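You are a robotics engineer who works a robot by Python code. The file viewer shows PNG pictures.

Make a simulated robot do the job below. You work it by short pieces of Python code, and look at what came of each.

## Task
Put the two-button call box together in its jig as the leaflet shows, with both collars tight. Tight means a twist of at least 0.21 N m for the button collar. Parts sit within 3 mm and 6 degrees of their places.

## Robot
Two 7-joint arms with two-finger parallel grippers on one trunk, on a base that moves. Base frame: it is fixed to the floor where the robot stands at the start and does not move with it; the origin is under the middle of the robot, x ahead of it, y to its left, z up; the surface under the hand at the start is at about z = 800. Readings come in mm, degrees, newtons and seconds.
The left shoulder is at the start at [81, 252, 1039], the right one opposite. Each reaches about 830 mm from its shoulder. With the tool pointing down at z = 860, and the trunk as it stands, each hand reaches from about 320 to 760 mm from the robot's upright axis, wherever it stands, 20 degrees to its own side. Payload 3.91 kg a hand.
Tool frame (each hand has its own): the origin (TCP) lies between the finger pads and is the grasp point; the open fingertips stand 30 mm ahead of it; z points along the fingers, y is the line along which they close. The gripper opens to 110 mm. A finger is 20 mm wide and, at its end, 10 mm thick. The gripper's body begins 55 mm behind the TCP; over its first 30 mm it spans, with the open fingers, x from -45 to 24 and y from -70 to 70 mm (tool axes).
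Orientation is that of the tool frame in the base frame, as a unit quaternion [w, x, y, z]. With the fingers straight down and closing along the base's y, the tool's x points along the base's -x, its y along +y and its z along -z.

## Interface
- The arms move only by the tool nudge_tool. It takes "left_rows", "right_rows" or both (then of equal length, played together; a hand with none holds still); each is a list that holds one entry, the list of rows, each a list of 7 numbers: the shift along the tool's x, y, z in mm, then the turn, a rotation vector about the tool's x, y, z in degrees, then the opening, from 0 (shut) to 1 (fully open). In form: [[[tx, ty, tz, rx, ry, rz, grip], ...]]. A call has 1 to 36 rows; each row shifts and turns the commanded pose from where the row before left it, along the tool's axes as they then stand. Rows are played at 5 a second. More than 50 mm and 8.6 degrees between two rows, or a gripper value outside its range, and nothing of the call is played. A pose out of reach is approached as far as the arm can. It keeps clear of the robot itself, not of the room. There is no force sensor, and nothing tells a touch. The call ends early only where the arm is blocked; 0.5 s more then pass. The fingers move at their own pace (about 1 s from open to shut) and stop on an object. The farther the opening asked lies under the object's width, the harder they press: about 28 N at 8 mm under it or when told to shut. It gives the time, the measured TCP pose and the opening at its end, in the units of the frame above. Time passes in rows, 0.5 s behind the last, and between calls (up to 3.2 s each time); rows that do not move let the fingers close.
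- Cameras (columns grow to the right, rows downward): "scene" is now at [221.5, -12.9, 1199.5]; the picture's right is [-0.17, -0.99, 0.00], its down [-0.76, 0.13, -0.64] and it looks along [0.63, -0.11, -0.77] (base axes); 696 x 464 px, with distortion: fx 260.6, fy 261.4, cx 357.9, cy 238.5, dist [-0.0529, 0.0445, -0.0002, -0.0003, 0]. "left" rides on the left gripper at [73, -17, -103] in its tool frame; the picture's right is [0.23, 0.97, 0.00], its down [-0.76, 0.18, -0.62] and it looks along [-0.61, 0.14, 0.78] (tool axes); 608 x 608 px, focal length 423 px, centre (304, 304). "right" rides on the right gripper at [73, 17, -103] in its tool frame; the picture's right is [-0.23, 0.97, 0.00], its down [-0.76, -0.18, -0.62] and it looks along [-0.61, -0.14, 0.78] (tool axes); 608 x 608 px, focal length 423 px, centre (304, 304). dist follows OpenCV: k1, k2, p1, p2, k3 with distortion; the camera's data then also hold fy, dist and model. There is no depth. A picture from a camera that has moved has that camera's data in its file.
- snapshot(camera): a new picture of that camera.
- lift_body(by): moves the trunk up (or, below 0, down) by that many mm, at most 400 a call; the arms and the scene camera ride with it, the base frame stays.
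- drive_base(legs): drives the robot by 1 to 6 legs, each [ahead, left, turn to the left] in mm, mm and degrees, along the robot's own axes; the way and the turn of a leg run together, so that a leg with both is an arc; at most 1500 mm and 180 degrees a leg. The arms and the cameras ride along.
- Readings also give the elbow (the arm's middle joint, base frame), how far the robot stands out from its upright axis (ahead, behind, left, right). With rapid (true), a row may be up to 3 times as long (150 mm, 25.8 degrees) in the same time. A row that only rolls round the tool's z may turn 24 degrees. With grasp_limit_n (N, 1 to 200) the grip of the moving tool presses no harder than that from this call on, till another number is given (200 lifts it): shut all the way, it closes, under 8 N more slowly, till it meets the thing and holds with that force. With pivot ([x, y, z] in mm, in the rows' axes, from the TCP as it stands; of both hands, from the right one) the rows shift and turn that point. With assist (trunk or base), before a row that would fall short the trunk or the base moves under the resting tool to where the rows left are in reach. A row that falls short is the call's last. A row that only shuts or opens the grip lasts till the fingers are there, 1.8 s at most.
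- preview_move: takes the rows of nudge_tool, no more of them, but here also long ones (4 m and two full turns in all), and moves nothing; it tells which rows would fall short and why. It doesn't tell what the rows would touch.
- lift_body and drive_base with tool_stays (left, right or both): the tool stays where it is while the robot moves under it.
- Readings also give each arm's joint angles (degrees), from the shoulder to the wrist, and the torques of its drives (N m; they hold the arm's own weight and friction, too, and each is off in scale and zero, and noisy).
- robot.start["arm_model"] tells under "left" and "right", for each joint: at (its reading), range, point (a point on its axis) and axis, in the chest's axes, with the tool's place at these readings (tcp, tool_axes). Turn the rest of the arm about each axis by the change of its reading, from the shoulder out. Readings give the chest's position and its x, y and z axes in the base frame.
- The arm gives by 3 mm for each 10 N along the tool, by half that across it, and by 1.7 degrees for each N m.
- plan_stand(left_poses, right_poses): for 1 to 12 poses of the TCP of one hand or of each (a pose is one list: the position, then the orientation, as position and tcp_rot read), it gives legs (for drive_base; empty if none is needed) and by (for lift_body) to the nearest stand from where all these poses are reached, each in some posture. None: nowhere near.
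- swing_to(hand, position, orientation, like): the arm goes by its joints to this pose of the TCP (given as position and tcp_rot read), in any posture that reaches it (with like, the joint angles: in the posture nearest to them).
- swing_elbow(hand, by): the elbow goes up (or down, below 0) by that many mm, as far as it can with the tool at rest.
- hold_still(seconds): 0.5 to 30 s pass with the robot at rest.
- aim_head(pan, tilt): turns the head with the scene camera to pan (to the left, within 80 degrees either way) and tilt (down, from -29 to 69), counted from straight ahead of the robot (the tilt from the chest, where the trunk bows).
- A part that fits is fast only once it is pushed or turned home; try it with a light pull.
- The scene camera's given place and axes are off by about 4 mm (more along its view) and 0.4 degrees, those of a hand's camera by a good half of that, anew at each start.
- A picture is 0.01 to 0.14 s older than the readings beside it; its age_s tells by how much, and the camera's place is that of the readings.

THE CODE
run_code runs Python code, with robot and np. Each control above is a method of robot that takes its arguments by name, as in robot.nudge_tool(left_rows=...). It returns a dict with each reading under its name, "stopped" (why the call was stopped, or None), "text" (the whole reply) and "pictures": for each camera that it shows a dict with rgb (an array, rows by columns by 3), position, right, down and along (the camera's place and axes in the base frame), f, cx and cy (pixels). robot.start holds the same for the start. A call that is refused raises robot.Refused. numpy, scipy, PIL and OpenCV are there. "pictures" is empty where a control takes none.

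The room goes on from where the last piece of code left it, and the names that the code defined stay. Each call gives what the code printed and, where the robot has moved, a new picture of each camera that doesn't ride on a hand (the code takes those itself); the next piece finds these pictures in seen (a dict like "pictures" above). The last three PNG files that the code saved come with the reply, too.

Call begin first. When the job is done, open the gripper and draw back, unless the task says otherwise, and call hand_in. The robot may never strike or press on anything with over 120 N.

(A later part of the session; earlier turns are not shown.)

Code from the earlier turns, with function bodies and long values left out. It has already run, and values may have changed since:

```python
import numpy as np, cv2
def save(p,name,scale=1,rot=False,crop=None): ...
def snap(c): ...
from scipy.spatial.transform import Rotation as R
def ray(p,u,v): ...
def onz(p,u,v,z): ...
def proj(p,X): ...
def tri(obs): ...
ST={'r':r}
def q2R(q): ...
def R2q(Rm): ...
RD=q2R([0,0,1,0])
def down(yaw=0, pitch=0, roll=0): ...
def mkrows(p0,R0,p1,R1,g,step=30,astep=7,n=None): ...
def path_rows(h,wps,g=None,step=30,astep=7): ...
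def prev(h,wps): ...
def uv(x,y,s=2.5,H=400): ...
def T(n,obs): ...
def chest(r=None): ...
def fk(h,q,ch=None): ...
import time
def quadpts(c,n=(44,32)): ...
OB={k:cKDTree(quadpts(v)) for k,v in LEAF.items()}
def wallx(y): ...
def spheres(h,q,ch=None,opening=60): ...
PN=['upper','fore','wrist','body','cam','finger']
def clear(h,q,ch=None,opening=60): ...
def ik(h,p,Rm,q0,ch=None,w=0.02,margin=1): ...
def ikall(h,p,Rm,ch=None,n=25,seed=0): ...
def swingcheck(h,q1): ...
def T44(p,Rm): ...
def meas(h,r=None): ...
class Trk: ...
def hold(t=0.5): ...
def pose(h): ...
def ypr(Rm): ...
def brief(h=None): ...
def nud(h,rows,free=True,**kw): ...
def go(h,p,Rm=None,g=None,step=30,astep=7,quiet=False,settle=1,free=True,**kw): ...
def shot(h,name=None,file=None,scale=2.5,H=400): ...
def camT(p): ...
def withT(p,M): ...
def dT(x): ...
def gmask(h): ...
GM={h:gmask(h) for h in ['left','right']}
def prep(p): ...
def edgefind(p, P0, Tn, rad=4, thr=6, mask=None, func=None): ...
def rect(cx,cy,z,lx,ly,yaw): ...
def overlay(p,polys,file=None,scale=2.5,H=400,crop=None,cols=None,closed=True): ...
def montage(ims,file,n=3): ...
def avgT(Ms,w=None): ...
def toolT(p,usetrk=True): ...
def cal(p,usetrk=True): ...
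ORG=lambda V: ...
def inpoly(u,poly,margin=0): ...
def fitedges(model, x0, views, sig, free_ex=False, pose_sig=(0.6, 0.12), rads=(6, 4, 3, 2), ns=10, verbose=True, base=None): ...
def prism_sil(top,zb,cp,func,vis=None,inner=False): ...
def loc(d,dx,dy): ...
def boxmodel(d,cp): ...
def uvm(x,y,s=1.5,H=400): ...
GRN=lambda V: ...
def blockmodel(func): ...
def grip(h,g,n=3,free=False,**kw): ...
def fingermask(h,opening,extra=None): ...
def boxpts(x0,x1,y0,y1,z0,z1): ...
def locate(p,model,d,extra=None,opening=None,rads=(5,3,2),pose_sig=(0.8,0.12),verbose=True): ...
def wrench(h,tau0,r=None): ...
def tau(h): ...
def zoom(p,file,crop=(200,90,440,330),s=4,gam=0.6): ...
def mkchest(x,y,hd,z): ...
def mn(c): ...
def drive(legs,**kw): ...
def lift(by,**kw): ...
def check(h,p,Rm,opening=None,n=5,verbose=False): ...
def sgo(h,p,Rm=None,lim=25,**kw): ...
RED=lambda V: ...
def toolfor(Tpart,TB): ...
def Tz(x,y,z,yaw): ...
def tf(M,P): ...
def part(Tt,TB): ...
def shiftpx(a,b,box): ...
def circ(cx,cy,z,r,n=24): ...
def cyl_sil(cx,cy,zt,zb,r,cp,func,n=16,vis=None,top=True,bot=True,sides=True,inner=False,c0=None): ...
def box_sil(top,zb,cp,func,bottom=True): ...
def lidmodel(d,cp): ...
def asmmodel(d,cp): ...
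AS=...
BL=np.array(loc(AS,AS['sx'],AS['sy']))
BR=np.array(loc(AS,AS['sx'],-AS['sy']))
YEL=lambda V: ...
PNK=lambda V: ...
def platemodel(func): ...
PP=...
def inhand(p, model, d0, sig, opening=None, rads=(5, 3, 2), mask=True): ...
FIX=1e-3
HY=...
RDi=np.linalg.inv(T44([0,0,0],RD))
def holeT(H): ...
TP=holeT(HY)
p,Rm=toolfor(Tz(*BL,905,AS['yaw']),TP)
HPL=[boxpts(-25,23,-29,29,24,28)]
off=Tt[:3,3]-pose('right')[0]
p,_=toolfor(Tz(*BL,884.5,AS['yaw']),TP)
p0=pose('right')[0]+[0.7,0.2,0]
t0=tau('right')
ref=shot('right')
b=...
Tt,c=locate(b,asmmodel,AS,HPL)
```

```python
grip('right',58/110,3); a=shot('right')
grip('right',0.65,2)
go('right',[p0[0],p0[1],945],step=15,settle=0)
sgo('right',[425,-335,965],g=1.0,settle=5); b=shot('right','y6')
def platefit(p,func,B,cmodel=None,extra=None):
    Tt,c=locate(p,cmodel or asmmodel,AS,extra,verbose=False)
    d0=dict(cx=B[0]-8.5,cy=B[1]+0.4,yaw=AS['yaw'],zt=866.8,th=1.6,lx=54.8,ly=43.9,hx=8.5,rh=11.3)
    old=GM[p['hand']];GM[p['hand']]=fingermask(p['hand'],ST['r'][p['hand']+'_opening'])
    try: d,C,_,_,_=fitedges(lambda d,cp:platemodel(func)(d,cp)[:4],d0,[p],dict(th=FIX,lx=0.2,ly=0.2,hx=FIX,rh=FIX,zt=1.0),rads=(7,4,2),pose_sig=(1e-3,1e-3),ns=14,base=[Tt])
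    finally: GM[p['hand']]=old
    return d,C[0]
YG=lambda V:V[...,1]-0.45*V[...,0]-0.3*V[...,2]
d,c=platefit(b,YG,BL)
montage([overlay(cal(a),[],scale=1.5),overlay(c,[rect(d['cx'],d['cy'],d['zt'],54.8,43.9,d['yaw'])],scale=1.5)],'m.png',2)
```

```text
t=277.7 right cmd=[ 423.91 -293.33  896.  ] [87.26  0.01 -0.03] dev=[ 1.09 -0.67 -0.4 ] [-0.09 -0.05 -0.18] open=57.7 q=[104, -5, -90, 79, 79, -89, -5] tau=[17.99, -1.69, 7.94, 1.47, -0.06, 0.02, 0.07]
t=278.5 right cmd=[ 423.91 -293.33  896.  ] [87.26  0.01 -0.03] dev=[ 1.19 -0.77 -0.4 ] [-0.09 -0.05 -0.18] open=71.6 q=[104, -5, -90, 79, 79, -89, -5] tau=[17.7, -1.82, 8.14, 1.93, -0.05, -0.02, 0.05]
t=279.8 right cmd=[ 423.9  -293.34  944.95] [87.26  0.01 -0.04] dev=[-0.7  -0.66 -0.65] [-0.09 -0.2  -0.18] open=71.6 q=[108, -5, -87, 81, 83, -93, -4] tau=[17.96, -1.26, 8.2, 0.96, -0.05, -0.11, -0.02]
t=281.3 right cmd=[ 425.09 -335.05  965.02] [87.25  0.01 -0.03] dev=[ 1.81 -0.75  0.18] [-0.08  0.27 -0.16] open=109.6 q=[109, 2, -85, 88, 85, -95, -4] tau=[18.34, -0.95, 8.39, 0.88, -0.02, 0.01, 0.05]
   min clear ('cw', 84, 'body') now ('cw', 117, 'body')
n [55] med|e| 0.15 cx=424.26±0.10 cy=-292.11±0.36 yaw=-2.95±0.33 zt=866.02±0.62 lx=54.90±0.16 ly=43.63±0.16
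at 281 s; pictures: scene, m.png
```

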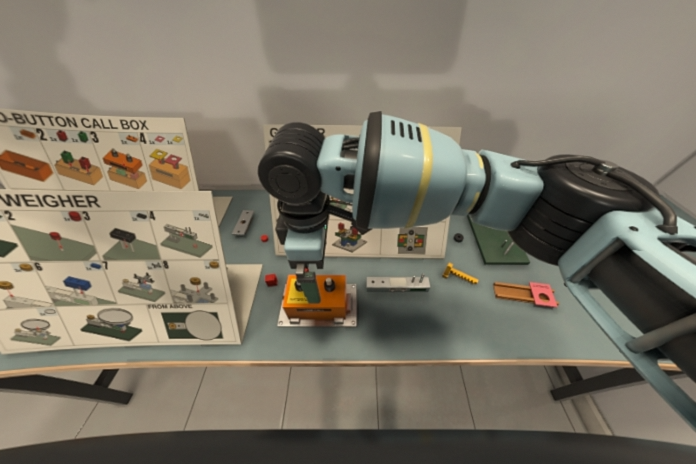

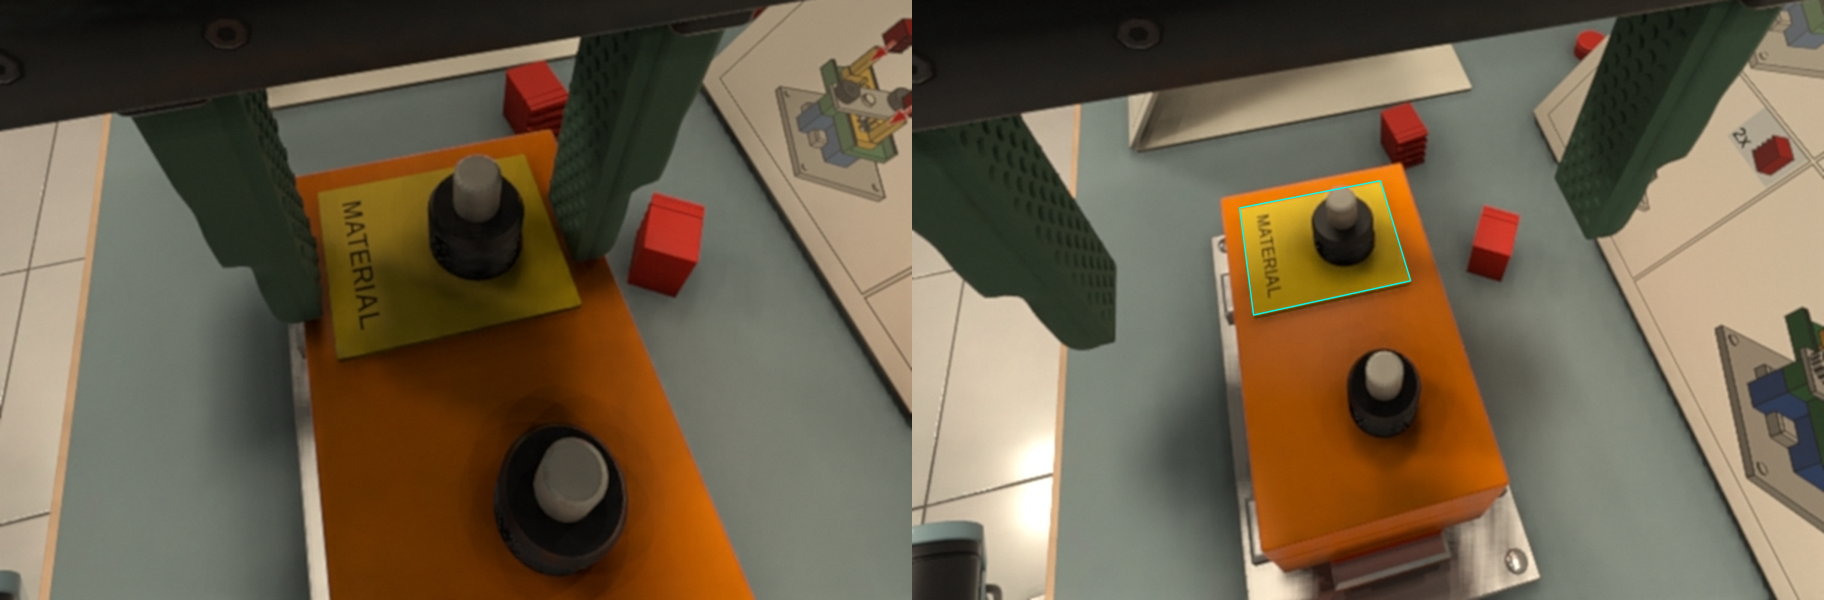

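```python
sgo('right',[410,-600,960],down(0),settle=0,g=0.65)
Rpk=down(PP['yaw']+90)
sgo('right',[PP['cx'],PP['cy'],880],Rpk,settle=5); a=shot('right','k0')
Tt,c=locate(a,platemodel(PNK),PP)
t0=tau('right')
off=Tt[:3,3]-pose('right')[0];off[2]=0
assert np.linalg.norm(off)<3
sgo('right',np.array([PP['cx'],PP['cy'],839.2])-off,Rpk,settle=5,step=8); a=shot('right','k1');print(wrench('right',t0))
Tt,c=locate(a,platemodel(PNK),PP)
overlay(c,[np.array(s[:2]) for s in platemodel(PNK)(PP,c['position'])],'a.png',scale=2)
```

```text
t=284.4 right cmd=[ 409.96 -600.03  960.03] [-0.01  0.01 -0.  ] dev=[-1.16 -0.67  1.37] [ 0.12 -0.11  0.01] open=71.5 q=[105, 47, -80, 118, 86, -96, 67] tau=[15.78, 0.58, 8.06, 0.61, -0.01, -0.12, 0.01]
   min clear ('gl', 121, 'finger') now ('gl', 168, 'finger')
t=288.5 right cmd=[ 418.16 -818.11  880.  ] [-101.84    0.     -0.01] dev=[ 0.24 -0.19 -0.1 ] [0.04 0.31 0.24] open=71.5 q=[95, 71, -81, 104, 81, -83, 132] tau=[13.31, 4.06, 8.34, 1.21, -0.06, 0.02, 0.07]
   min clear ('gl', 128, 'finger') now ('table', 135, 'body')
n [78] med|e| 0.19 dummy=0.00±1.00
tool by vision [ 418.34 -817.85  879.63] [-101.62    0.02   -0.21] minus cmd [ 0.17  0.26 -0.36]
t=290.8 right cmd=[ 417.9  -818.42  839.3 ] [-101.85    0.01   -0.01] dev=[-0.9   0.12  1.3 ] [0.04 0.31 0.25] open=71.5 q=[91, 69, -82, 102, 79, -78, 132] tau=[12.86, 5.17, 7.94, 1.58, -0.02, 0.0, 0.04]
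   min clear ('table', 96, 'body') now ('table', 97, 'body')
[-0.48 -0.05 -0.52]
n [88] med|e| 0.3 dummy=0.00±1.00
tool by vision [ 416.93 -818.3   840.65] [-101.61    0.07   -0.22] minus cmd [-0.96  0.11  1.35]
at 291 s; pictures: scene, a.png
```

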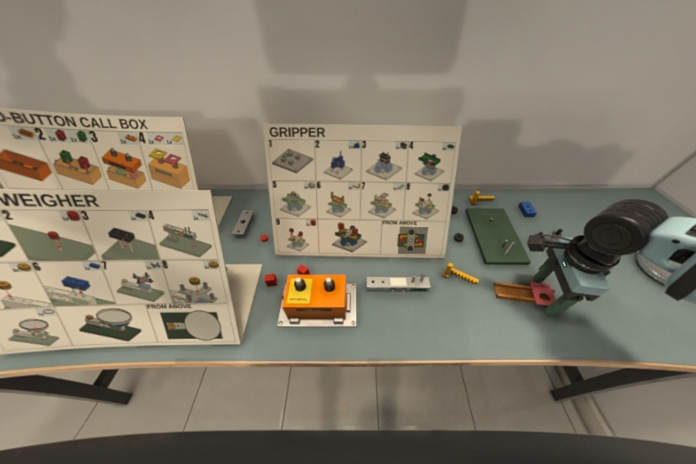

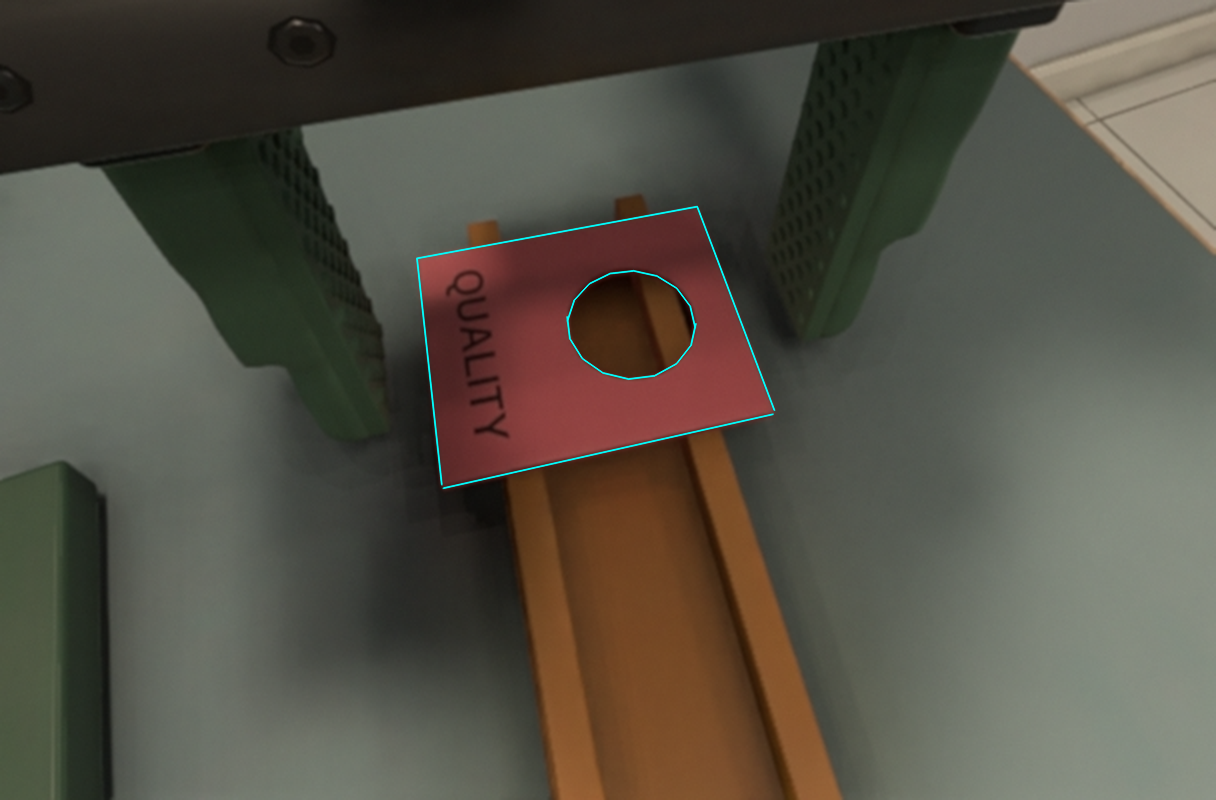

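```python
go('right',pose('right')[0]+[1.0,0,-1.2],settle=2)
grip('right',0.54,2); grip('right',0.0,4)
go('right',pose('right')[0]+[0,0,15],step=5,settle=0)
go('right',pose('right')[0]+[0,0,45],step=15,settle=3); b=shot('right','k3')
HP,c=inhand(b,platemodel(PNK),dict(HY,cx=0,cy=0,zt=-25.5),dict(th=0.3,lx=0.2,ly=0.2,hx=0.1,rh=0.2,zt=1.0))
im1=overlay(c,[np.array(s[:2]) for s in platemodel(PNK)(HP,c['position'])],scale=1.5)
assert 53<ST['r']['right_opening']<56
TP=holeT(HP)
sgo('right',[420,-700,950],down(-10),settle=0)
sgo('right',[415,-450,960],down(80),settle=0)
p,Rm=toolfor(Tz(*BR,905,AS['yaw']),TP);print(p,ypr(Rm))
sgo('right',p+[0,0,20],Rm,settle=0)
sgo('right',p,Rm,settle=5,step=10); b=shot('right','k4')
Tt,c=locate(b,asmmodel,AS,HPL);print(part(Tt,TP),BR)
montage([im1,overlay(c,[np.array(s[:2]) for s in asmmodel(AS,c['position'])]+[tf(Tt@TP,circ(0,0,0,11.3))],scale=1.5)],'m.png',2)
```

```text
t=291.5 right cmd=[ 418.9  -818.49  838.11] [-101.85    0.02   -0.02] dev=[ 0.2  -1.11 -0.21] [0.05 0.29 0.24] open=71.5 q=[90, 69, -82, 102, 79, -78, 132] tau=[12.76, 5.09, 8.08, 1.58, -0.05, 0.04, 0.07]
t=293.0 right cmd=[ 418.9  -818.49  838.11] [-101.85    0.02   -0.02] dev=[ 0.2  -1.01 -0.21] [ 0.05  0.29 -0.01] open=59.5 q=[90, 69, -82, 102, 79, -78, 132] tau=[13.19, 5.0, 8.18, 1.44, -0.04, 0.03, 0.02]
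t=294.4 right cmd=[ 418.9  -818.49  838.11] [-101.85    0.02   -0.02] dev=[ 0.2  -1.01 -0.21] [ 0.05  0.29 -0.01] open=54.6 q=[90, 69, -82, 102, 79, -78, 132] tau=[13.05, 5.25, 8.04, 1.63, -0.1, 0.06, 0.06]
t=295.5 right cmd=[ 418.79 -818.52  853.21] [-101.85    0.03   -0.04] dev=[-1.19  0.32  1.59] [ 0.06  0.28 -0.  ] open=54.3 q=[92, 70, -81, 103, 80, -80, 132] tau=[13.45, 5.24, 8.38, 1.58, 0.04, 0.01, -0.02]
t=296.7 right cmd=[ 418.77 -818.52  898.18] [-101.85    0.04   -0.06] dev=[ 0.13 -1.48 -0.68] [ 0.06  0.26 -0.01] open=54.3 q=[95, 71, -78, 105, 82, -86, 132] tau=[12.66, 4.05, 8.28, 1.0, -0.05, 0.06, 0.05]
n [55] med|e| 0.25 cx=-0.56±0.33 cy=0.24±0.16 yaw=-89.75±0.27 zt=-25.65±0.57 th=1.34±0.25 lx=54.71±0.19 ly=43.95±0.17 hx=8.51±0.10 rh=11.39±0.09
t=299.9 right cmd=[ 419.97 -700.01  950.09] [-9.99  0.01  0.  ] dev=[-0.07  0.91  1.31] [-0.01 -0.1   0.01] open=54.3 q=[103, 60, -78, 114, 85, -94, 61] tau=[14.72, 1.89, 8.16, 0.83, 0.01, 0.01, 0.09]
   min clear ('gl', 150, 'finger') now ('gl', 153, 'finger')
t=303.0 right cmd=[ 415.06 -450.04  959.99] [79.99  0.    0.01] dev=[ 0.44 -0.16  0.01] [ 0.26  0.21 -0.22] open=54.3 q=[107, 22, -83, 106, 85, -96, 2] tau=[17.48, 0.17, 8.36, 1.29, -0.1, 0.1, 0.07]
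   min clear ('gl', 142, 'finger') now ('gl', 145, 'finger')
[ 421.29 -350.52  930.65] [87.09 -0.    0.  ]
t=304.2 right cmd=[ 421.48 -350.61  950.74] [87.07  0.01  0.01] dev=[ 1.42 -0.89  1.06] [ 0.32  0.14 -0.14] open=54.3 q=[107, 5, -85, 92, 83, -94, -4] tau=[17.56, -0.43, 8.29, 1.57, -0.16, 0.11, 0.03]
   min clear ('cw', 133, 'body') now ('cw', 135, 'body')
t=305.9 right cmd=[ 421.36 -350.65  930.7 ] [87.08  0.01  0.  ] dev=[ 0.24 -0.85  0.  ] [ 0.32  0.15 -0.16] open=54.3 q=[105, 5, -86, 92, 81, -93, -4] tau=[18.35, -0.69, 8.42, 1.2, -0.02, -0.01, 0.08]
   min clear ('gl', 130, 'finger') now ('gl', 129, 'finger')
n [65] med|e| 0.18 dummy=0.00±1.00
tool by vision [ 421.71 -350.79  930.52] [87.02  0.25  0.07] minus cmd [ 0.35 -0.14 -0.18]
(array([ 429.92, -351.63,  904.85]), array([-2.73,  0.07,  0.25])) [ 429.52 -351.46]
at 306 s; pictures: scene, m.png
```

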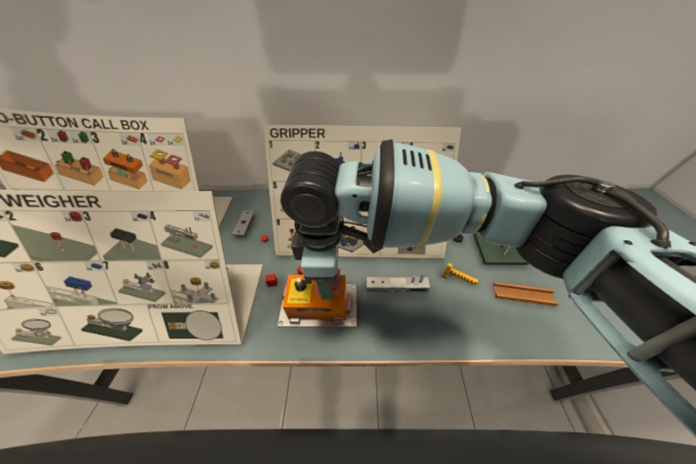

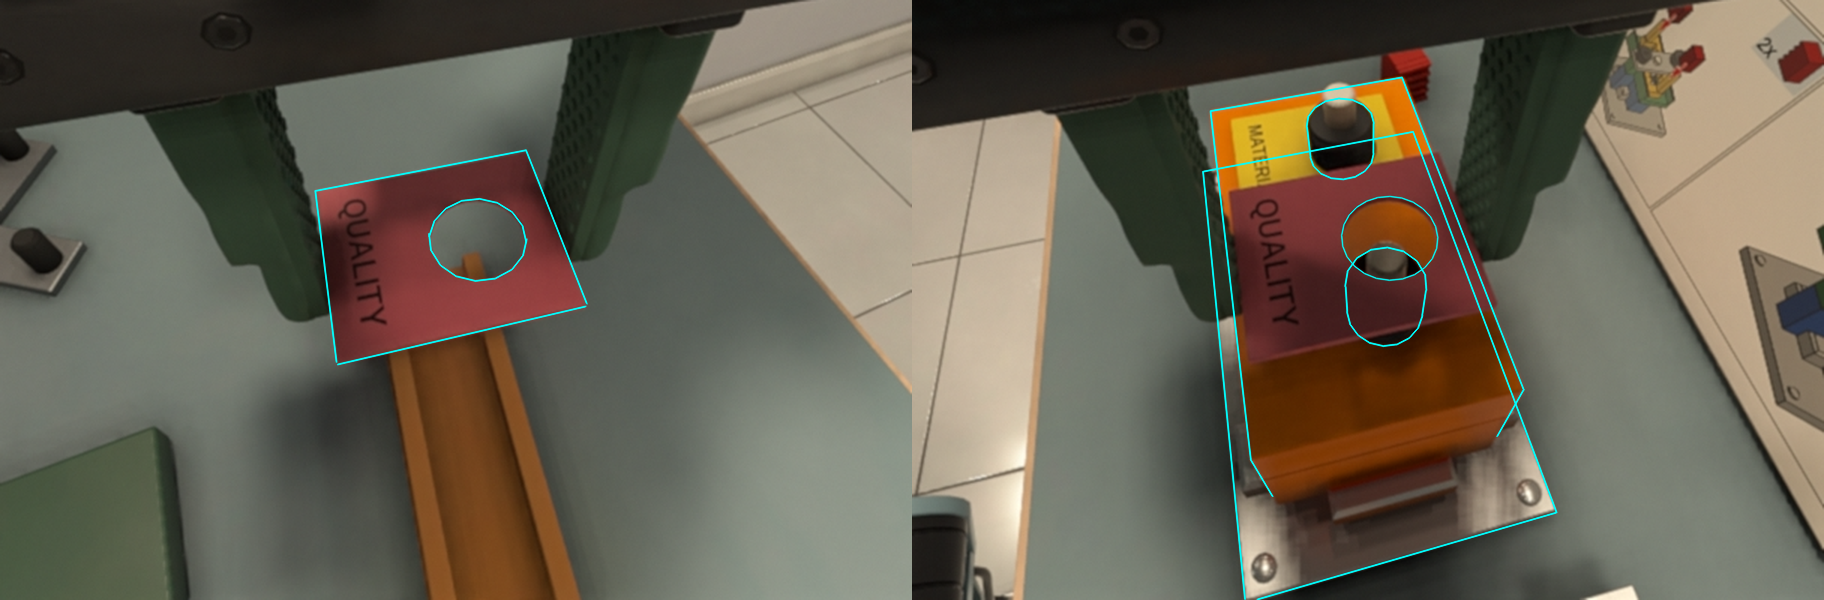

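```python
off=Tt[:3,3]-pose('right')[0]
p,_=toolfor(Tz(*BR,884.5,AS['yaw']),TP)
go('right',p-off,step=5,settle=5); b=shot('right','k5')
Tt,c=locate(b,asmmodel,AS,HPL);pp,e=part(Tt,TP);print(pp,e,BR)
im1=overlay(c,[circ(*BR,880.7,10.8),tf(Tt@TP,circ(0,0,0,11.3))],scale=6,crop=(230,190,350,300),cols=[(0,255,255),(255,0,255)])
dd=np.r_[BR-pp[:2],0];assert np.linalg.norm(dd)<1.5
p0=pose('right')[0]+dd*0.8
go('right',p0,settle=3);t0=tau('right');ref=shot('right')
for z in (908,906,903,899,895.8):
    go('right',[p0[0],p0[1],z],step=2,settle=2,free=False); b=shot('right')
    s=shiftpx(ref,b,(350,180,390,280));F=wrench('right',t0);print('   plate shift',s,'F',F)
    if abs(s[:2]).max()>1.5 or F[2]<-3: break
Tt,c=locate(b,asmmodel,AS,HPL);print(part(Tt,TP),BR)
montage([im1,overlay(c,[circ(*BR,880.7,10.8),tf(Tt@TP,circ(0,0,0,11.3))],scale=1.6,cols=[(0,255,255),(255,0,255)])],'m.png',2)
```

```text
t=308.0 right cmd=[ 421.03 -350.38  910.45] [87.07  0.02  0.01] dev=[ 0.67 -0.62  0.35] [ 0.31  0.15 -0.15] open=54.3 q=[105, 5, -88, 91, 80, -91, -4] tau=[17.84, -0.93, 8.47, 1.48, -0.05, 0.0, 0.05]
n [55] med|e| 0.2 dummy=0.00±1.00
tool by vision [ 421.4  -349.8   910.57] [87.06  0.23  0.07] minus cmd [0.37 0.59 0.12]
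[ 429.6  -350.64  884.91] [-2.7   0.07  0.23] [ 429.52 -351.46]
t=308.9 right cmd=[ 421.04 -351.08  910.52] [87.06  0.03  0.01] dev=[ 0.96 -0.22  0.98] [ 0.3   0.14 -0.14] open=54.3 q=[105, 5, -88, 91, 80, -91, -4] tau=[18.33, -1.24, 8.46, 1.61, -0.03, 0.01, 0.04]
t=309.8 right cmd=[ 420.97 -351.04  908.  ] [87.06  0.03  0.01] dev=[ 0.43 -1.76  0.8 ] [ 0.3   0.14 -0.14] open=54.3 q=[104, 5, -88, 91, 80, -90, -4] tau=[17.96, -1.2, 8.32, 1.61, -0.01, -0.04, 0.04]
   plate shift [0.05 0.12 0.93] F [-0.16 -0.21 -0.49]
t=310.5 right cmd=[ 420.97 -351.04  906.  ] [87.06  0.03  0.01] dev=[ 1.33 -0.26  0.2 ] [ 0.3   0.14 -0.14] open=54.3 q=[104, 5, -89, 91, 80, -90, -4] tau=[17.78, -1.4, 8.48, 1.63, -0.03, -0.05, 0.04]
   plate shift [-0.    0.02  0.95] F [-0.14 -0.18 -0.35]
t=311.4 right cmd=[ 420.97 -351.04  903.  ] [87.06  0.03  0.01] dev=[-0.77  0.44 -0.6 ] [ 0.3   0.14 -0.14] open=54.3 q=[104, 5, -89, 91, 80, -90, -4] tau=[17.92, -0.59, 8.32, 1.94, -0.06, 0.03, 0.07]
   plate shift [-0.03  0.01  0.95] F [ 0.07 -0.02 -0.64]
t=312.3 right cmd=[ 420.97 -351.04  899.  ] [87.06  0.03  0.01] dev=[0.03 0.34 1.5 ] [ 0.3   0.14 -0.14] open=54.3 q=[104, 5, -89, 91, 79, -90, -4] tau=[17.72, -1.02, 8.19, 2.02, 0.07, -0.03, 0.05]
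   plate shift [-0.05  0.02  0.94] F [-0.65 -0.17 -0.72]
t=313.2 right cmd=[ 420.97 -351.04  895.8 ] [87.06  0.03  0.01] dev=[0.23 0.24 0.4 ] [ 0.3   0.14 -0.14] open=54.3 q=[103, 5, -89, 91, 79, -90, -4] tau=[18.0, -1.66, 8.32, 1.64, -0.05, -0.03, 0.06]
   plate shift [-0.03  0.02  0.95] F [-0.06 -0.05 -0.46]
n [46] med|e| 0.19 dummy=0.00±1.00
tool by vision [ 420.87 -350.27  896.23] [87.    0.2   0.09] minus cmd [-0.09  0.77  0.43]
(array([ 429.07, -351.13,  870.57]), array([-2.75,  0.09,  0.2 ])) [ 429.52 -351.46]
at 313 s; pictures: scene, m.png
```

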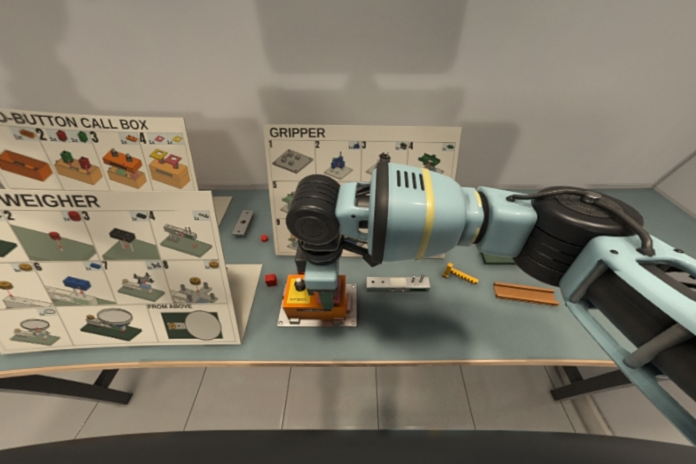

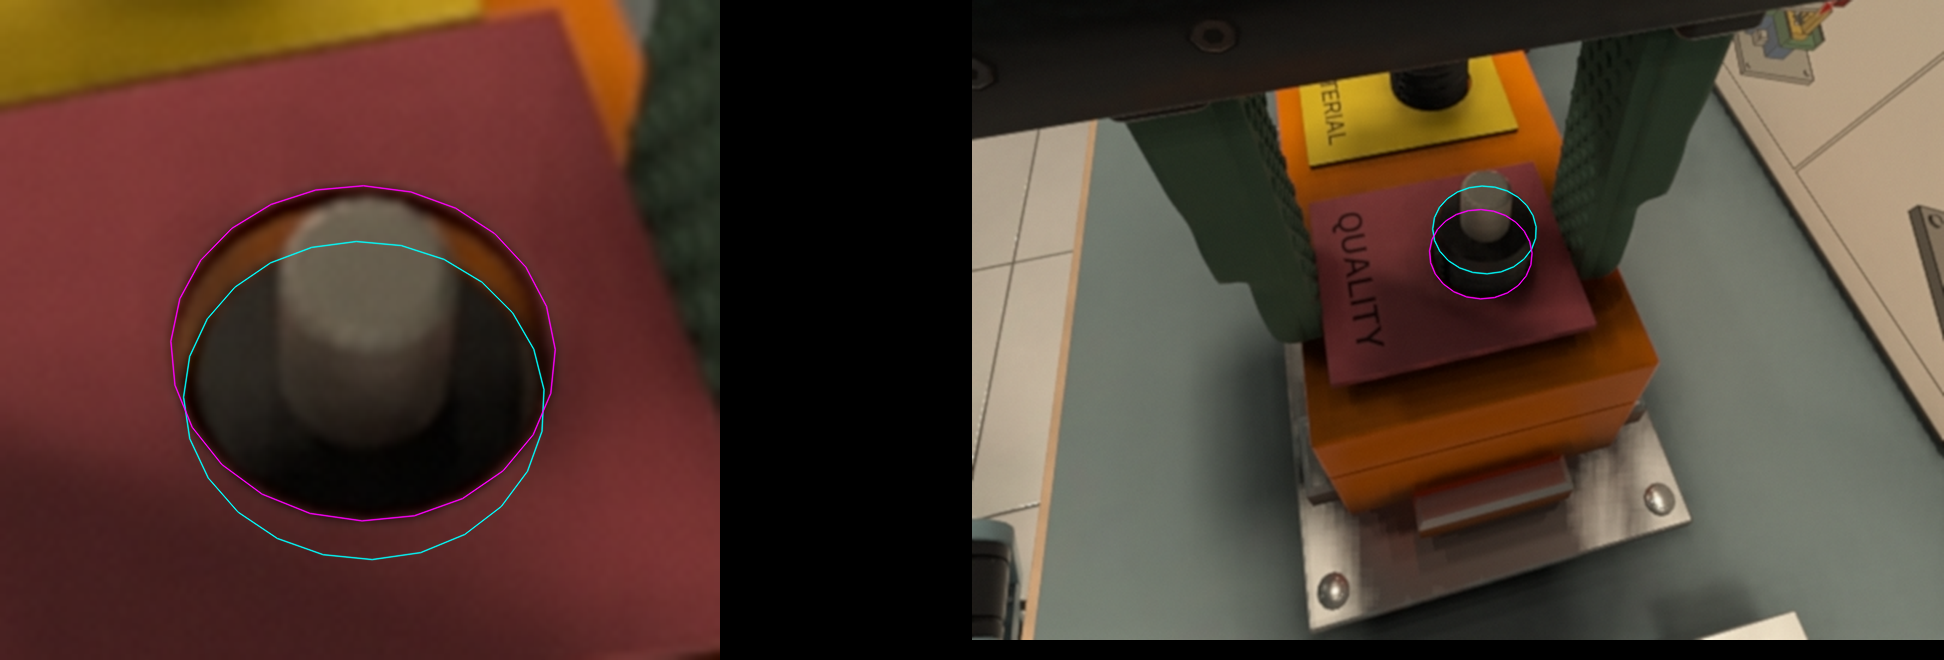

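```python
go('right',[p0[0],p0[1],895.0],step=2,settle=1,free=False)
grip('right',58/110,3)
grip('right',0.65,2)
go('right',[p0[0],p0[1],945],step=15,settle=0)
sgo('right',[425,-335,965],g=1.0,settle=5,grasp_limit_n=200); b=shot('right','k6')
PB=lambda V:V[...,2]*2-0.3*V[...,0]
d1,c=platefit(b,YG,BL);d2,c=platefit(b,PB,BR)
overlay(c,[rect(d['cx'],d['cy'],d['zt'],54.8,43.9,d['yaw']) for d in (d1,d2)],'a.png',scale=2)
```

```text
t=313.7 right cmd=[ 420.97 -351.04  895.  ] [87.06  0.03  0.01] dev=[ 0.23 -0.16  1.  ] [ 0.3   0.14 -0.14] open=54.3 q=[103, 5, -89, 91, 79, -90, -4] tau=[17.83, -1.36, 8.48, 1.43, -0.07, -0.01, 0.02]
t=314.5 right cmd=[ 420.97 -351.04  895.  ] [87.06  0.03  0.01] dev=[0.23 0.14 1.  ] [-0.19  0.16  0.02] open=58.4 q=[103, 5, -90, 90, 79, -90, -4] tau=[18.4, -0.85, 8.23, 1.94, -0.08, 0.05, 0.05]
t=315.3 right cmd=[ 420.97 -351.04  895.  ] [87.06  0.03  0.01] dev=[0.23 0.04 1.  ] [ 0.13 -0.01  0.02] open=71.2 q=[103, 5, -89, 91, 79, -90, -4] tau=[18.37, -1.51, 8.08, 1.63, -0.08, 0.0, 0.06]
t=316.6 right cmd=[ 421.05 -351.1   944.99] [87.05  0.03  0.01] dev=[ 1.65 -1.1  -0.69] [ 0.13 -0.01  0.03] open=71.2 q=[107, 5, -85, 92, 82, -94, -4] tau=[18.53, -0.49, 8.28, 1.25, 0.0, -0.05, -0.01]
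t=317.9 right cmd=[ 425.01 -335.05  965.06] [87.05  0.03  0.01] dev=[ 0.19 -0.25  0.54] [ 0.13 -0.02  0.03] open=109.9 q=[109, 2, -84, 89, 84, -96, -4] tau=[18.04, -0.49, 8.33, 1.45, -0.05, 0.06, 0.02]
   min clear ('gl', 115, 'finger') now ('cw', 118, 'body')
n [55] med|e| 0.15 cx=424.29±0.10 cy=-292.09±0.36 yaw=-2.98±0.33 zt=865.97±0.62 lx=54.91±0.16 ly=43.62±0.16
n [56] med|e| 0.14 cx=420.68±0.08 cy=-350.63±0.18 yaw=-2.69±0.24 zt=867.01±0.58 lx=55.00±0.16 ly=43.69±0.14
at 318 s; pictures: scene, a.png
```

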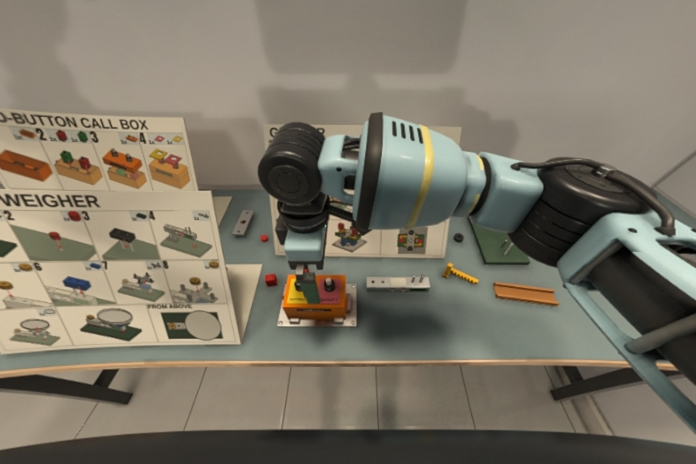

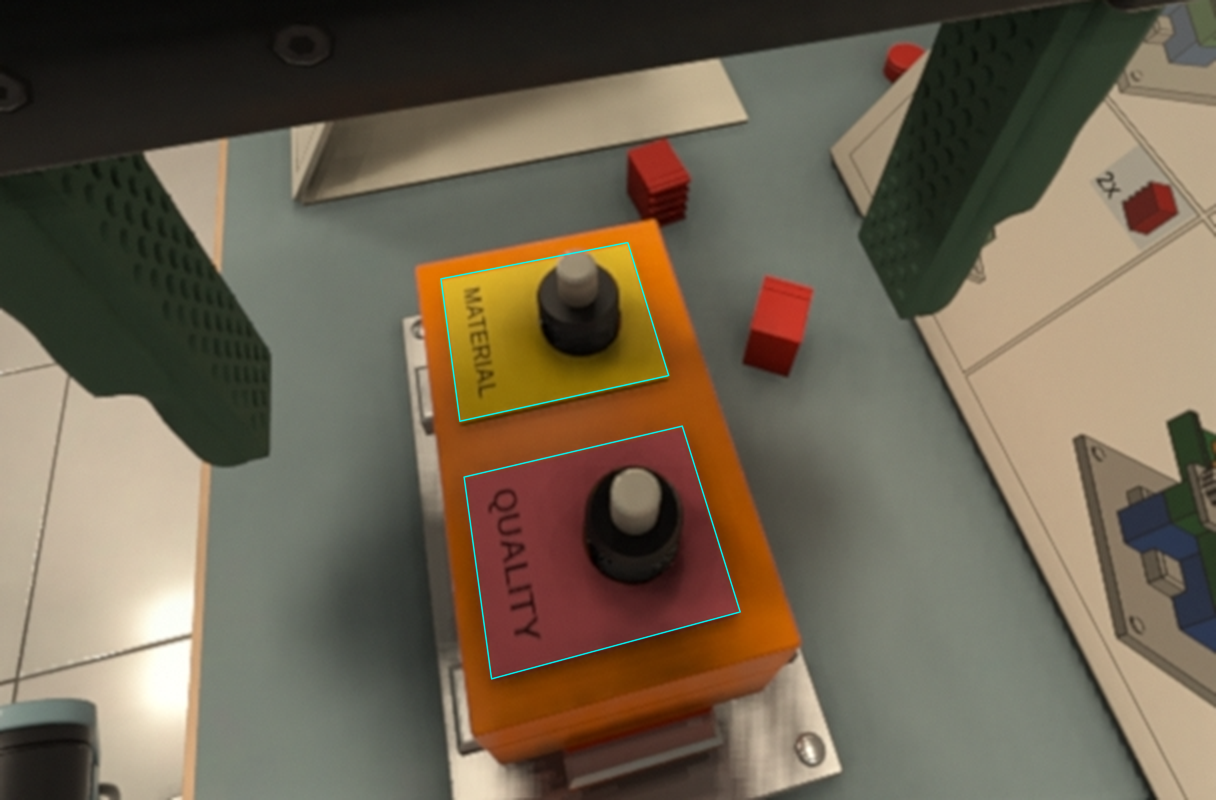

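```python
sgo('right',[400,-550,1050],down(20),settle=0)
sgo('right',[380,-720,1280],down(-2.6,55),settle=1)
print(ST['r']['right_elbow'],ST['r']['stands out'],spheres('right',ST['r']['right_joint angles'])[:,2].min())
def tilt(hd,pitch,flip=False):
    Rm=down(hd,pitch)
    return Rm*R.from_euler('z',180,degrees=True) if flip else Rm
CB=np.array([795,-250,800.])
def grasp_pose(C,hd,pitch,flip=False,ahead=5):
    Rm=tilt(hd,pitch,flip);u=np.array([np.cos(np.radians(hd)),np.sin(np.radians(hd)),0])
    tip=C+u*ahead*np.sin(np.radians(pitch))/0.64+[0,0,2+10*np.sin(np.radians(pitch))]
    return tip-Rm.apply([0,0,30]),Rm
# hand-only clearance
def handclear(p,Rm,h='left',opening=46):
    Rt=Rm.as_matrix();S=[(*(p+Rt@[0,0,-190]),52,2)]
    for z in (-150,-125): S.append((*(p+Rt@[0,0,z]),42,2))
    for y in (-52,-26,0,26,52):
        for z in (-72,-100):
            for x in (-27,6): S.append((*(p+Rt@[x,y,z]),20,3))
    S.append((*(p+Rt@[85,20 if h=='right' else -20,-118]),32,4))
    for z in (-40,-20,0,20):
        for s in (-1,1): S.append((*(p+Rt@[0,s*(opening/2+6),z]),11,5))
    S=np.array(S);out={}
    for k,t in OB.items():
        d=t.query(S[:,:3])[0]-S[:,3];i=d.argmin();out[k]=(round(d[i]),PN[int(S[i,4])])
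    for nm,m in (('wall',S[:,4]<5),('wallf',S[:,4]==5)):
        d=(wallx(S[:,1])-S[:,0]-S[:,3])[m];i=d.argmin();out[nm]=(round(d[i]),PN[int(S[m][i,4])])
    m=S[:,4]<5;d=(S[:,2]-S[:,3]-800)[m];i=d.argmin();out['table']=(round(d[i]),PN[int(S[m][i,4])])
    return out
for hd in (-20,-30,-40,-50,-60):
    for pitch in (30,40,50):
        for fl in (False,True):
            print(hd,pitch,fl,handclear(*grasp_pose(CB,hd,pitch,fl)))
```

```text
t=320.4 right cmd=[ 399.94 -550.12 1050.02] [19.99  0.    0.01] dev=[ 0.46 -2.08  0.48] [ 0.24 -0.07 -0.06] open=109.9 q=[116, 38, -78, 116, 97, -101, 55] tau=[16.34, -0.48, 7.67, -0.58, -0.01, -0.08, -0.01]
   min clear ('gl', 132, 'finger') now ('gl', 202, 'finger')
t=322.9 right cmd=[ 380.19 -719.97 1279.97] [-2.6  54.98 -0.  ] dev=[1.41 1.07 0.43] [ 0.14 -0.21  0.09] open=109.9 q=[133, 71, -57, 133, 81, -96, 57] tau=[8.35, -2.5, 5.52, -3.18, -0.67, 0.46, 0.04]
   min clear ('gl', 228, 'finger') now ('table', 303, 'upper')
[125.5, -952.5, 1219.1] [447.0, 281.0, 634.0, 632.0] 1160.2392
-20 30 False {'cw': (166, 'wrist'), 'cb': (129, 'wrist'), 'gl': (-33, 'wrist'), 'wall': (16, 'body'), 'wallf': (11, 'finger'), 'table': (61, 'cam')}
-20 30 True {'cw': (166, 'wrist'), 'cb': (129, 'wrist'), 'gl': (-33, 'wrist'), 'wall': (-12, 'cam'), 'wallf': (11, 'finger'), 'table': (62, 'body')}
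-20 40 False {'cw': (147, 'wrist'), 'cb': (121, 'wrist'), 'gl': (-43, 'wrist'), 'wall': (32, 'body'), 'wallf': (11, 'finger'), 'table': (35, 'cam')}
-20 40 True {'cw': (147, 'wrist'), 'cb': (121, 'wrist'), 'gl': (-43, 'wrist'), 'wall': (15, 'cam'), 'wallf': (11, 'finger'), 'table': (49, 'body')}
-20 50 False {'cw': (137, 'wrist'), 'cb': (115, 'wrist'), 'gl': (-35, 'wrist'), 'wall': (46, 'body'), 'wallf': (11, 'finger'), 'table': (8, 'cam')}
-20 50 True {'cw': (137, 'wrist'), 'cb': (115, 'wrist'), 'gl': (-35, 'wrist'), 'wall': (42, 'cam'), 'wallf': (11, 'finger'), 'table': (35, 'body')}
-30 30 False {'cw': (171, 'wrist'), 'cb': (112, 'wrist'), 'gl': (-21, 'wrist'), 'wall': (6, 'body'), 'wallf': (6, 'finger'), 'table': (61, 'cam')}
-30 30 True {'cw': (171, 'wrist'), 'cb': (112, 'wrist'), 'gl': (-21, 'wrist'), 'wall': (-15, 'cam'), 'wallf': (6, 'finger'), 'table': (62, 'body')}
-30 40 False {'cw': (154, 'wrist'), 'cb': (99, 'wrist'), 'gl': (-19, 'wrist'), 'wall': (21, 'body'), 'wallf': (6, 'finger'), 'table': (35, 'cam')}
-30 40 True {'cw': (154, 'wrist'), 'cb': (99, 'wrist'), 'gl': (-19, 'wrist'), 'wall': (10, 'cam'), 'wallf': (6, 'finger'), 'table': (49, 'body')}
-30 50 False {'cw': (146, 'wrist'), 'cb': (88, 'wrist'), 'gl': (-10, 'wrist'), 'wall': (34, 'body'), 'wallf': (6, 'finger'), 'table': (8, 'cam')}
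-30 50 True {'cw': (146, 'wrist'), 'cb': (88, 'wrist'), 'gl': (-10, 'wrist'), 'wall': (35, 'cam'), 'wallf': (6, 'finger'), 'table': (35, 'body')}
-40 30 False {'cw': (180, 'wrist'), 'cb': (96, 'wrist'), 'gl': (-5, 'wrist'), 'wall': (-4, 'body'), 'wallf': (1, 'finger'), 'table': (61, 'cam')}
-40 30 True {'cw': (180, 'wrist'), 'cb': (96, 'wrist'), 'gl': (-5, 'wrist'), 'wall': (-18, 'cam'), 'wallf': (1, 'finger'), 'table': (62, 'body')}
-40 40 False {'cw': (165, 'wrist'), 'cb': (78, 'wrist'), 'gl': (4, 'wrist'), 'wall': (9, 'body'), 'wallf': (2, 'finger'), 'table': (35, 'cam')}
-40 40 True {'cw': (165, 'wrist'), 'cb': (78, 'wrist'), 'gl': (4, 'wrist'), 'wall': (5, 'cam'), 'wallf': (2, 'finger'), 'table': (49, 'body')}
-40 50 False {'cw': (159, 'wrist'), 'cb': (62, 'wrist'), 'gl': (16, 'wrist'), 'wall': (21, 'body'), 'wallf': (2, 'finger'), 'table': (8, 'cam')}
-40 50 True {'cw': (159, 'wrist'), 'cb': (62, 'wrist'), 'gl': (16, 'wrist'), 'wall': (27, 'cam'), 'wallf': (2, 'finger'), 'table': (35, 'body')}
-50 30 False {'cw': (192, 'wrist'), 'cb': (84, 'wrist'), 'gl': (13, 'wrist'), 'wall': (-13, 'body'), 'wallf': (-2, 'finger'), 'table': (61, 'cam')}
-50 30 True {'cw': (192, 'wrist'), 'cb': (84, 'wrist'), 'gl': (13, 'wrist'), 'wall': (-20, 'cam'), 'wallf': (-2, 'finger'), 'table': (62, 'body')}
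-50 40 False {'cw': (180, 'wrist'), 'cb': (61, 'wrist'), 'gl': (26, 'wrist'), 'wall': (-2, 'body'), 'wallf': (-2, 'finger'), 'table': (35, 'cam')}
-50 40 True {'cw': (180, 'wrist'), 'cb': (61, 'wrist'), 'gl': (26, 'wrist'), 'wall': (-1, 'cam'), 'wallf': (-2, 'finger'), 'table': (49, 'body')}
-50 50 False {'cw': (176, 'wrist'), 'cb': (41, 'wrist'), 'gl': (41, 'wrist'), 'wall': (8, 'body'), 'wallf': (-2, 'finger'), 'table': (8, 'cam')}
-50 50 True {'cw': (176, 'wrist'), 'cb': (41, 'wrist'), 'gl': (41, 'wrist'), 'wall': (17, 'body'), 'wallf': (-2, 'finger'), 'table': (35, 'body')}
-60 30 False {'cw': (207, 'wrist'), 'cb': (75, 'wrist'), 'gl': (30, 'wrist'), 'wall': (-22, 'body'), 'wallf': (-6, 'finger'), 'table': (61, 'cam')}
-60 30 True {'cw': (207, 'wrist'), 'cb': (75, 'wrist'), 'gl': (30, 'wrist'), 'wall': (-22, 'cam'), 'wallf': (-6, 'finger'), 'table': (62, 'body')}
-60 40 False {'cw': (198, 'wrist'), 'cb': (49, 'wrist'), 'gl': (47, 'wrist'), 'wall': (-13, 'body'), 'wallf': (-6, 'finger'), 'table': (35, 'cam')}
-60 40 True {'cw': (198, 'wrist'), 'cb': (49, 'wrist'), 'gl': (47, 'wrist'), 'wall': (-6, 'cam'), 'wallf': (-6, 'finger'), 'table': (49, 'body')}
-60 50 False {'cw': (195, 'wrist'), 'cb': (28, 'wrist'), 'gl': (54, 'body'), 'wall': (-5, 'body'), 'wallf': (-5, 'finger'), 'table': (8, 'cam')}
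-60 50 True {'cw': (195, 'wrist'), 'cb': (28, 'wrist'), 'gl': (56, 'body'), 'wall': (2, 'body'), 'wallf': (-5, 'finger'), 'table': (35, 'body')}
at 323 s; pictures: scene
```

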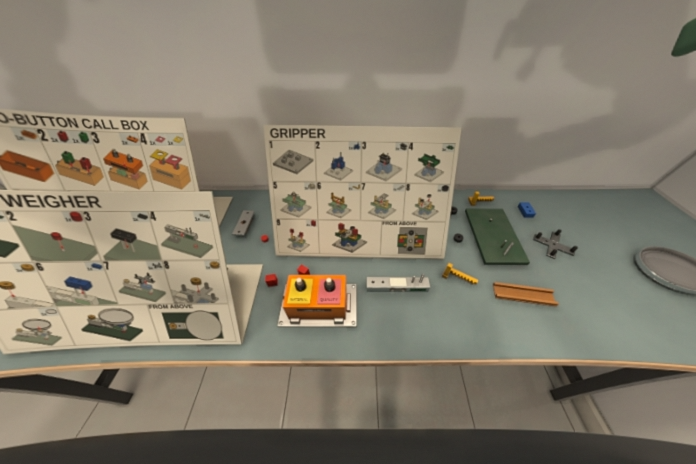

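```python
res=[]
t0=time.time()
for fl in (True,False):
  p,Rm=grasp_pose(CB,-47,48 if fl else 42,fl)
  for (bx,by,z) in [(x,y,z) for x in (40,90) for y in (-400,-300,-200,-100) for z in (1165,1240)]:
    ch=mkchest(bx+0.046*(by+400),by,-2.6,z)
    best=None
    for m,q in ikall('left',p,Rm,ch,n=7):
        S=spheres('left',q,ch);S=S[S[:,4]<2]
        d=min((t.query(S[:,:3])[0]-S[:,3]).min() for t in OB.values())
        if best is None or min(d,60)+min(m,15)>best[0]: best=(min(d,60)+min(m,15),round(d),round(m),q.round(),fk('left',q,ch)[2][3].round())
    print(fl,bx,by,z,best and best[1:])
print(time.time()-t0)
```

```text
True 40 -400 1165 (-22, 7, array([105., -16., 116.,  46., -49., -60.,  79.]), array([ 426., -231., 1090.]))
True 40 -400 1240 None
True 40 -300 1165 (-49, 37, array([  86.,   14.,  -63.,   45., -102.,   39.,  -29.]), array([ 410.,   -9., 1010.]))
True 40 -300 1240 None
True 40 -200 1165 (-47, 22, array([  87.,   -1.,  -60.,   33., -110.,   37.,  -26.]), array([ 418.,    4., 1018.]))
True 40 -200 1240 None
True 40 -100 1165 None
True 40 -100 1240 None
True 90 -400 1165 (0, 1, array([113., -22., 129.,  68., -50., -64.,  64.]), array([ 470., -268., 1131.]))
True 90 -400 1240 (-35, 12, array([ 85., -11., 119.,  36., -47., -53.,  75.]), array([ 434., -203., 1119.]))
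True 90 -300 1165 (-48, 37, array([ 104.,   24., -110.,   67.,  -89.,   16.,   -1.]), array([ 476.,   46., 1089.]))
True 90 -300 1240 (-36, 19, array([  87.,    8., -128.,   35.,   -2.,   17.,  -75.]), array([ 445.,  -43., 1125.]))
True 90 -200 1165 (-39, 32, array([ 106.,   10., -115.,   59.,  -98.,   15.,   18.]), array([ 496.,   65., 1094.]))
True 90 -200 1240 None
True 90 -100 1165 (-48, 17, array([ 100.,   -6., -108.,   41.,  -96.,   21.,   11.]), array([ 484.,   70., 1067.]))
True 90 -100 1240 None
False 40 -400 1165 (-15, 6, array([ 93., -17.,  77.,  43., -28., -68., -82.]), array([ 411., -235., 1041.]))
False 40 -400 1240 None
False 40 -300 1165 (-46, 24, array([ 79.,   1., -24.,  41.,  44., -57., -37.]), array([400., -67., 986.]))
False 40 -300 1240 None
False 40 -200 1165 (-52, 18, array([ 99.,  -5., -98.,  22., -71.,  34., 151.]), array([ 430.,  -22., 1062.]))
False 40 -200 1240 None
False 40 -100 1165 None
False 40 -100 1240 None
False 90 -400 1165 (-9, 13, array([ 117.,   27., -134.,   66.,  -28.,   15.,  131.]), array([ 471.,  -33., 1148.]))
False 90 -400 1240 (-40, 31, array([  82.,   18., -104.,   33.,  -44.,   30.,  122.]), array([ 430.,  -87., 1113.]))
False 90 -300 1165 (15, 1, array([ 121.,   11., -146.,   64.,   -1.,    8.,  122.]), array([ 496.,  -21., 1169.]))
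False 90 -300 1240 (-44, 28, array([  82.,    8., -106.,   30.,  -53.,   26.,  136.]), array([ 440.,  -49., 1110.]))
False 90 -200 1165 (-42, 32, array([ 104.,    9., -108.,   55.,   86.,  -26.,    8.]), array([ 494.,   56., 1085.]))
False 90 -200 1240 None
False 90 -100 1165 (-47, 13, array([ 91., -10., -73.,  33.,  62., -39.,  -4.]), array([ 466.,   48., 1034.]))
False 90 -100 1240 None
28.905275583267212
at 323 s; pictures: none, as the robot has not moved
```

```python
sgo('right',[380,-850,1080],down(40,20),settle=0)
sgo('right',[330,-850,1020],down(115,30),settle=4); a=shot('right','body1','a.png',scale=2)
sgo('right',[380,-780,950],down(130,25),settle=4); b=shot('right','body2','b.png',scale=2)
print(ST['r']['robot x, y, heading'],chest()[0])
```

```text
t=325.1 right cmd=[ 380.02 -850.08 1079.91] [40.   20.    0.02] dev=[ 0.58 -1.02 -1.61] [0.24 0.1  0.19] open=109.9 q=[108, 89, -66, 112, 103, -87, -18] tau=[9.12, 1.59, 8.06, 0.24, -0.04, 0.27, 0.06]
   min clear ('table', 303, 'upper') now ('table', 303, 'upper')
t=328.2 right cmd=[ 330.04 -849.98 1019.99] [115.01  30.    -0.01] dev=[ 0.36  0.78 -0.39] [ 0.1  -0.23 -0.05] open=109.9 q=[98, 86, -68, 101, 120, -101, -99] tau=[9.32, 4.22, 8.26, 0.43, 0.34, -0.05, 0.1]
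   min clear ('table', 253, 'cam') now ('table', 253, 'cam')
t=329.9 right cmd=[ 379.94 -780.01  950.08] [129.99  25.     0.  ] dev=[-0.64 -0.49  0.82] [ 0.16 -0.1   0.04] open=109.9 q=[98, 71, -76, 101, 109, -95, -103] tau=[12.83, 3.97, 8.31, 1.07, 0.33, -0.07, 0.07]
   min clear ('gl', 185, 'finger') now ('gl', 186, 'finger')
[-17.2, -383.5, -3.0] [  22.  -386.4 1166.5]
at 330 s; pictures: scene, a.png, b.png
```

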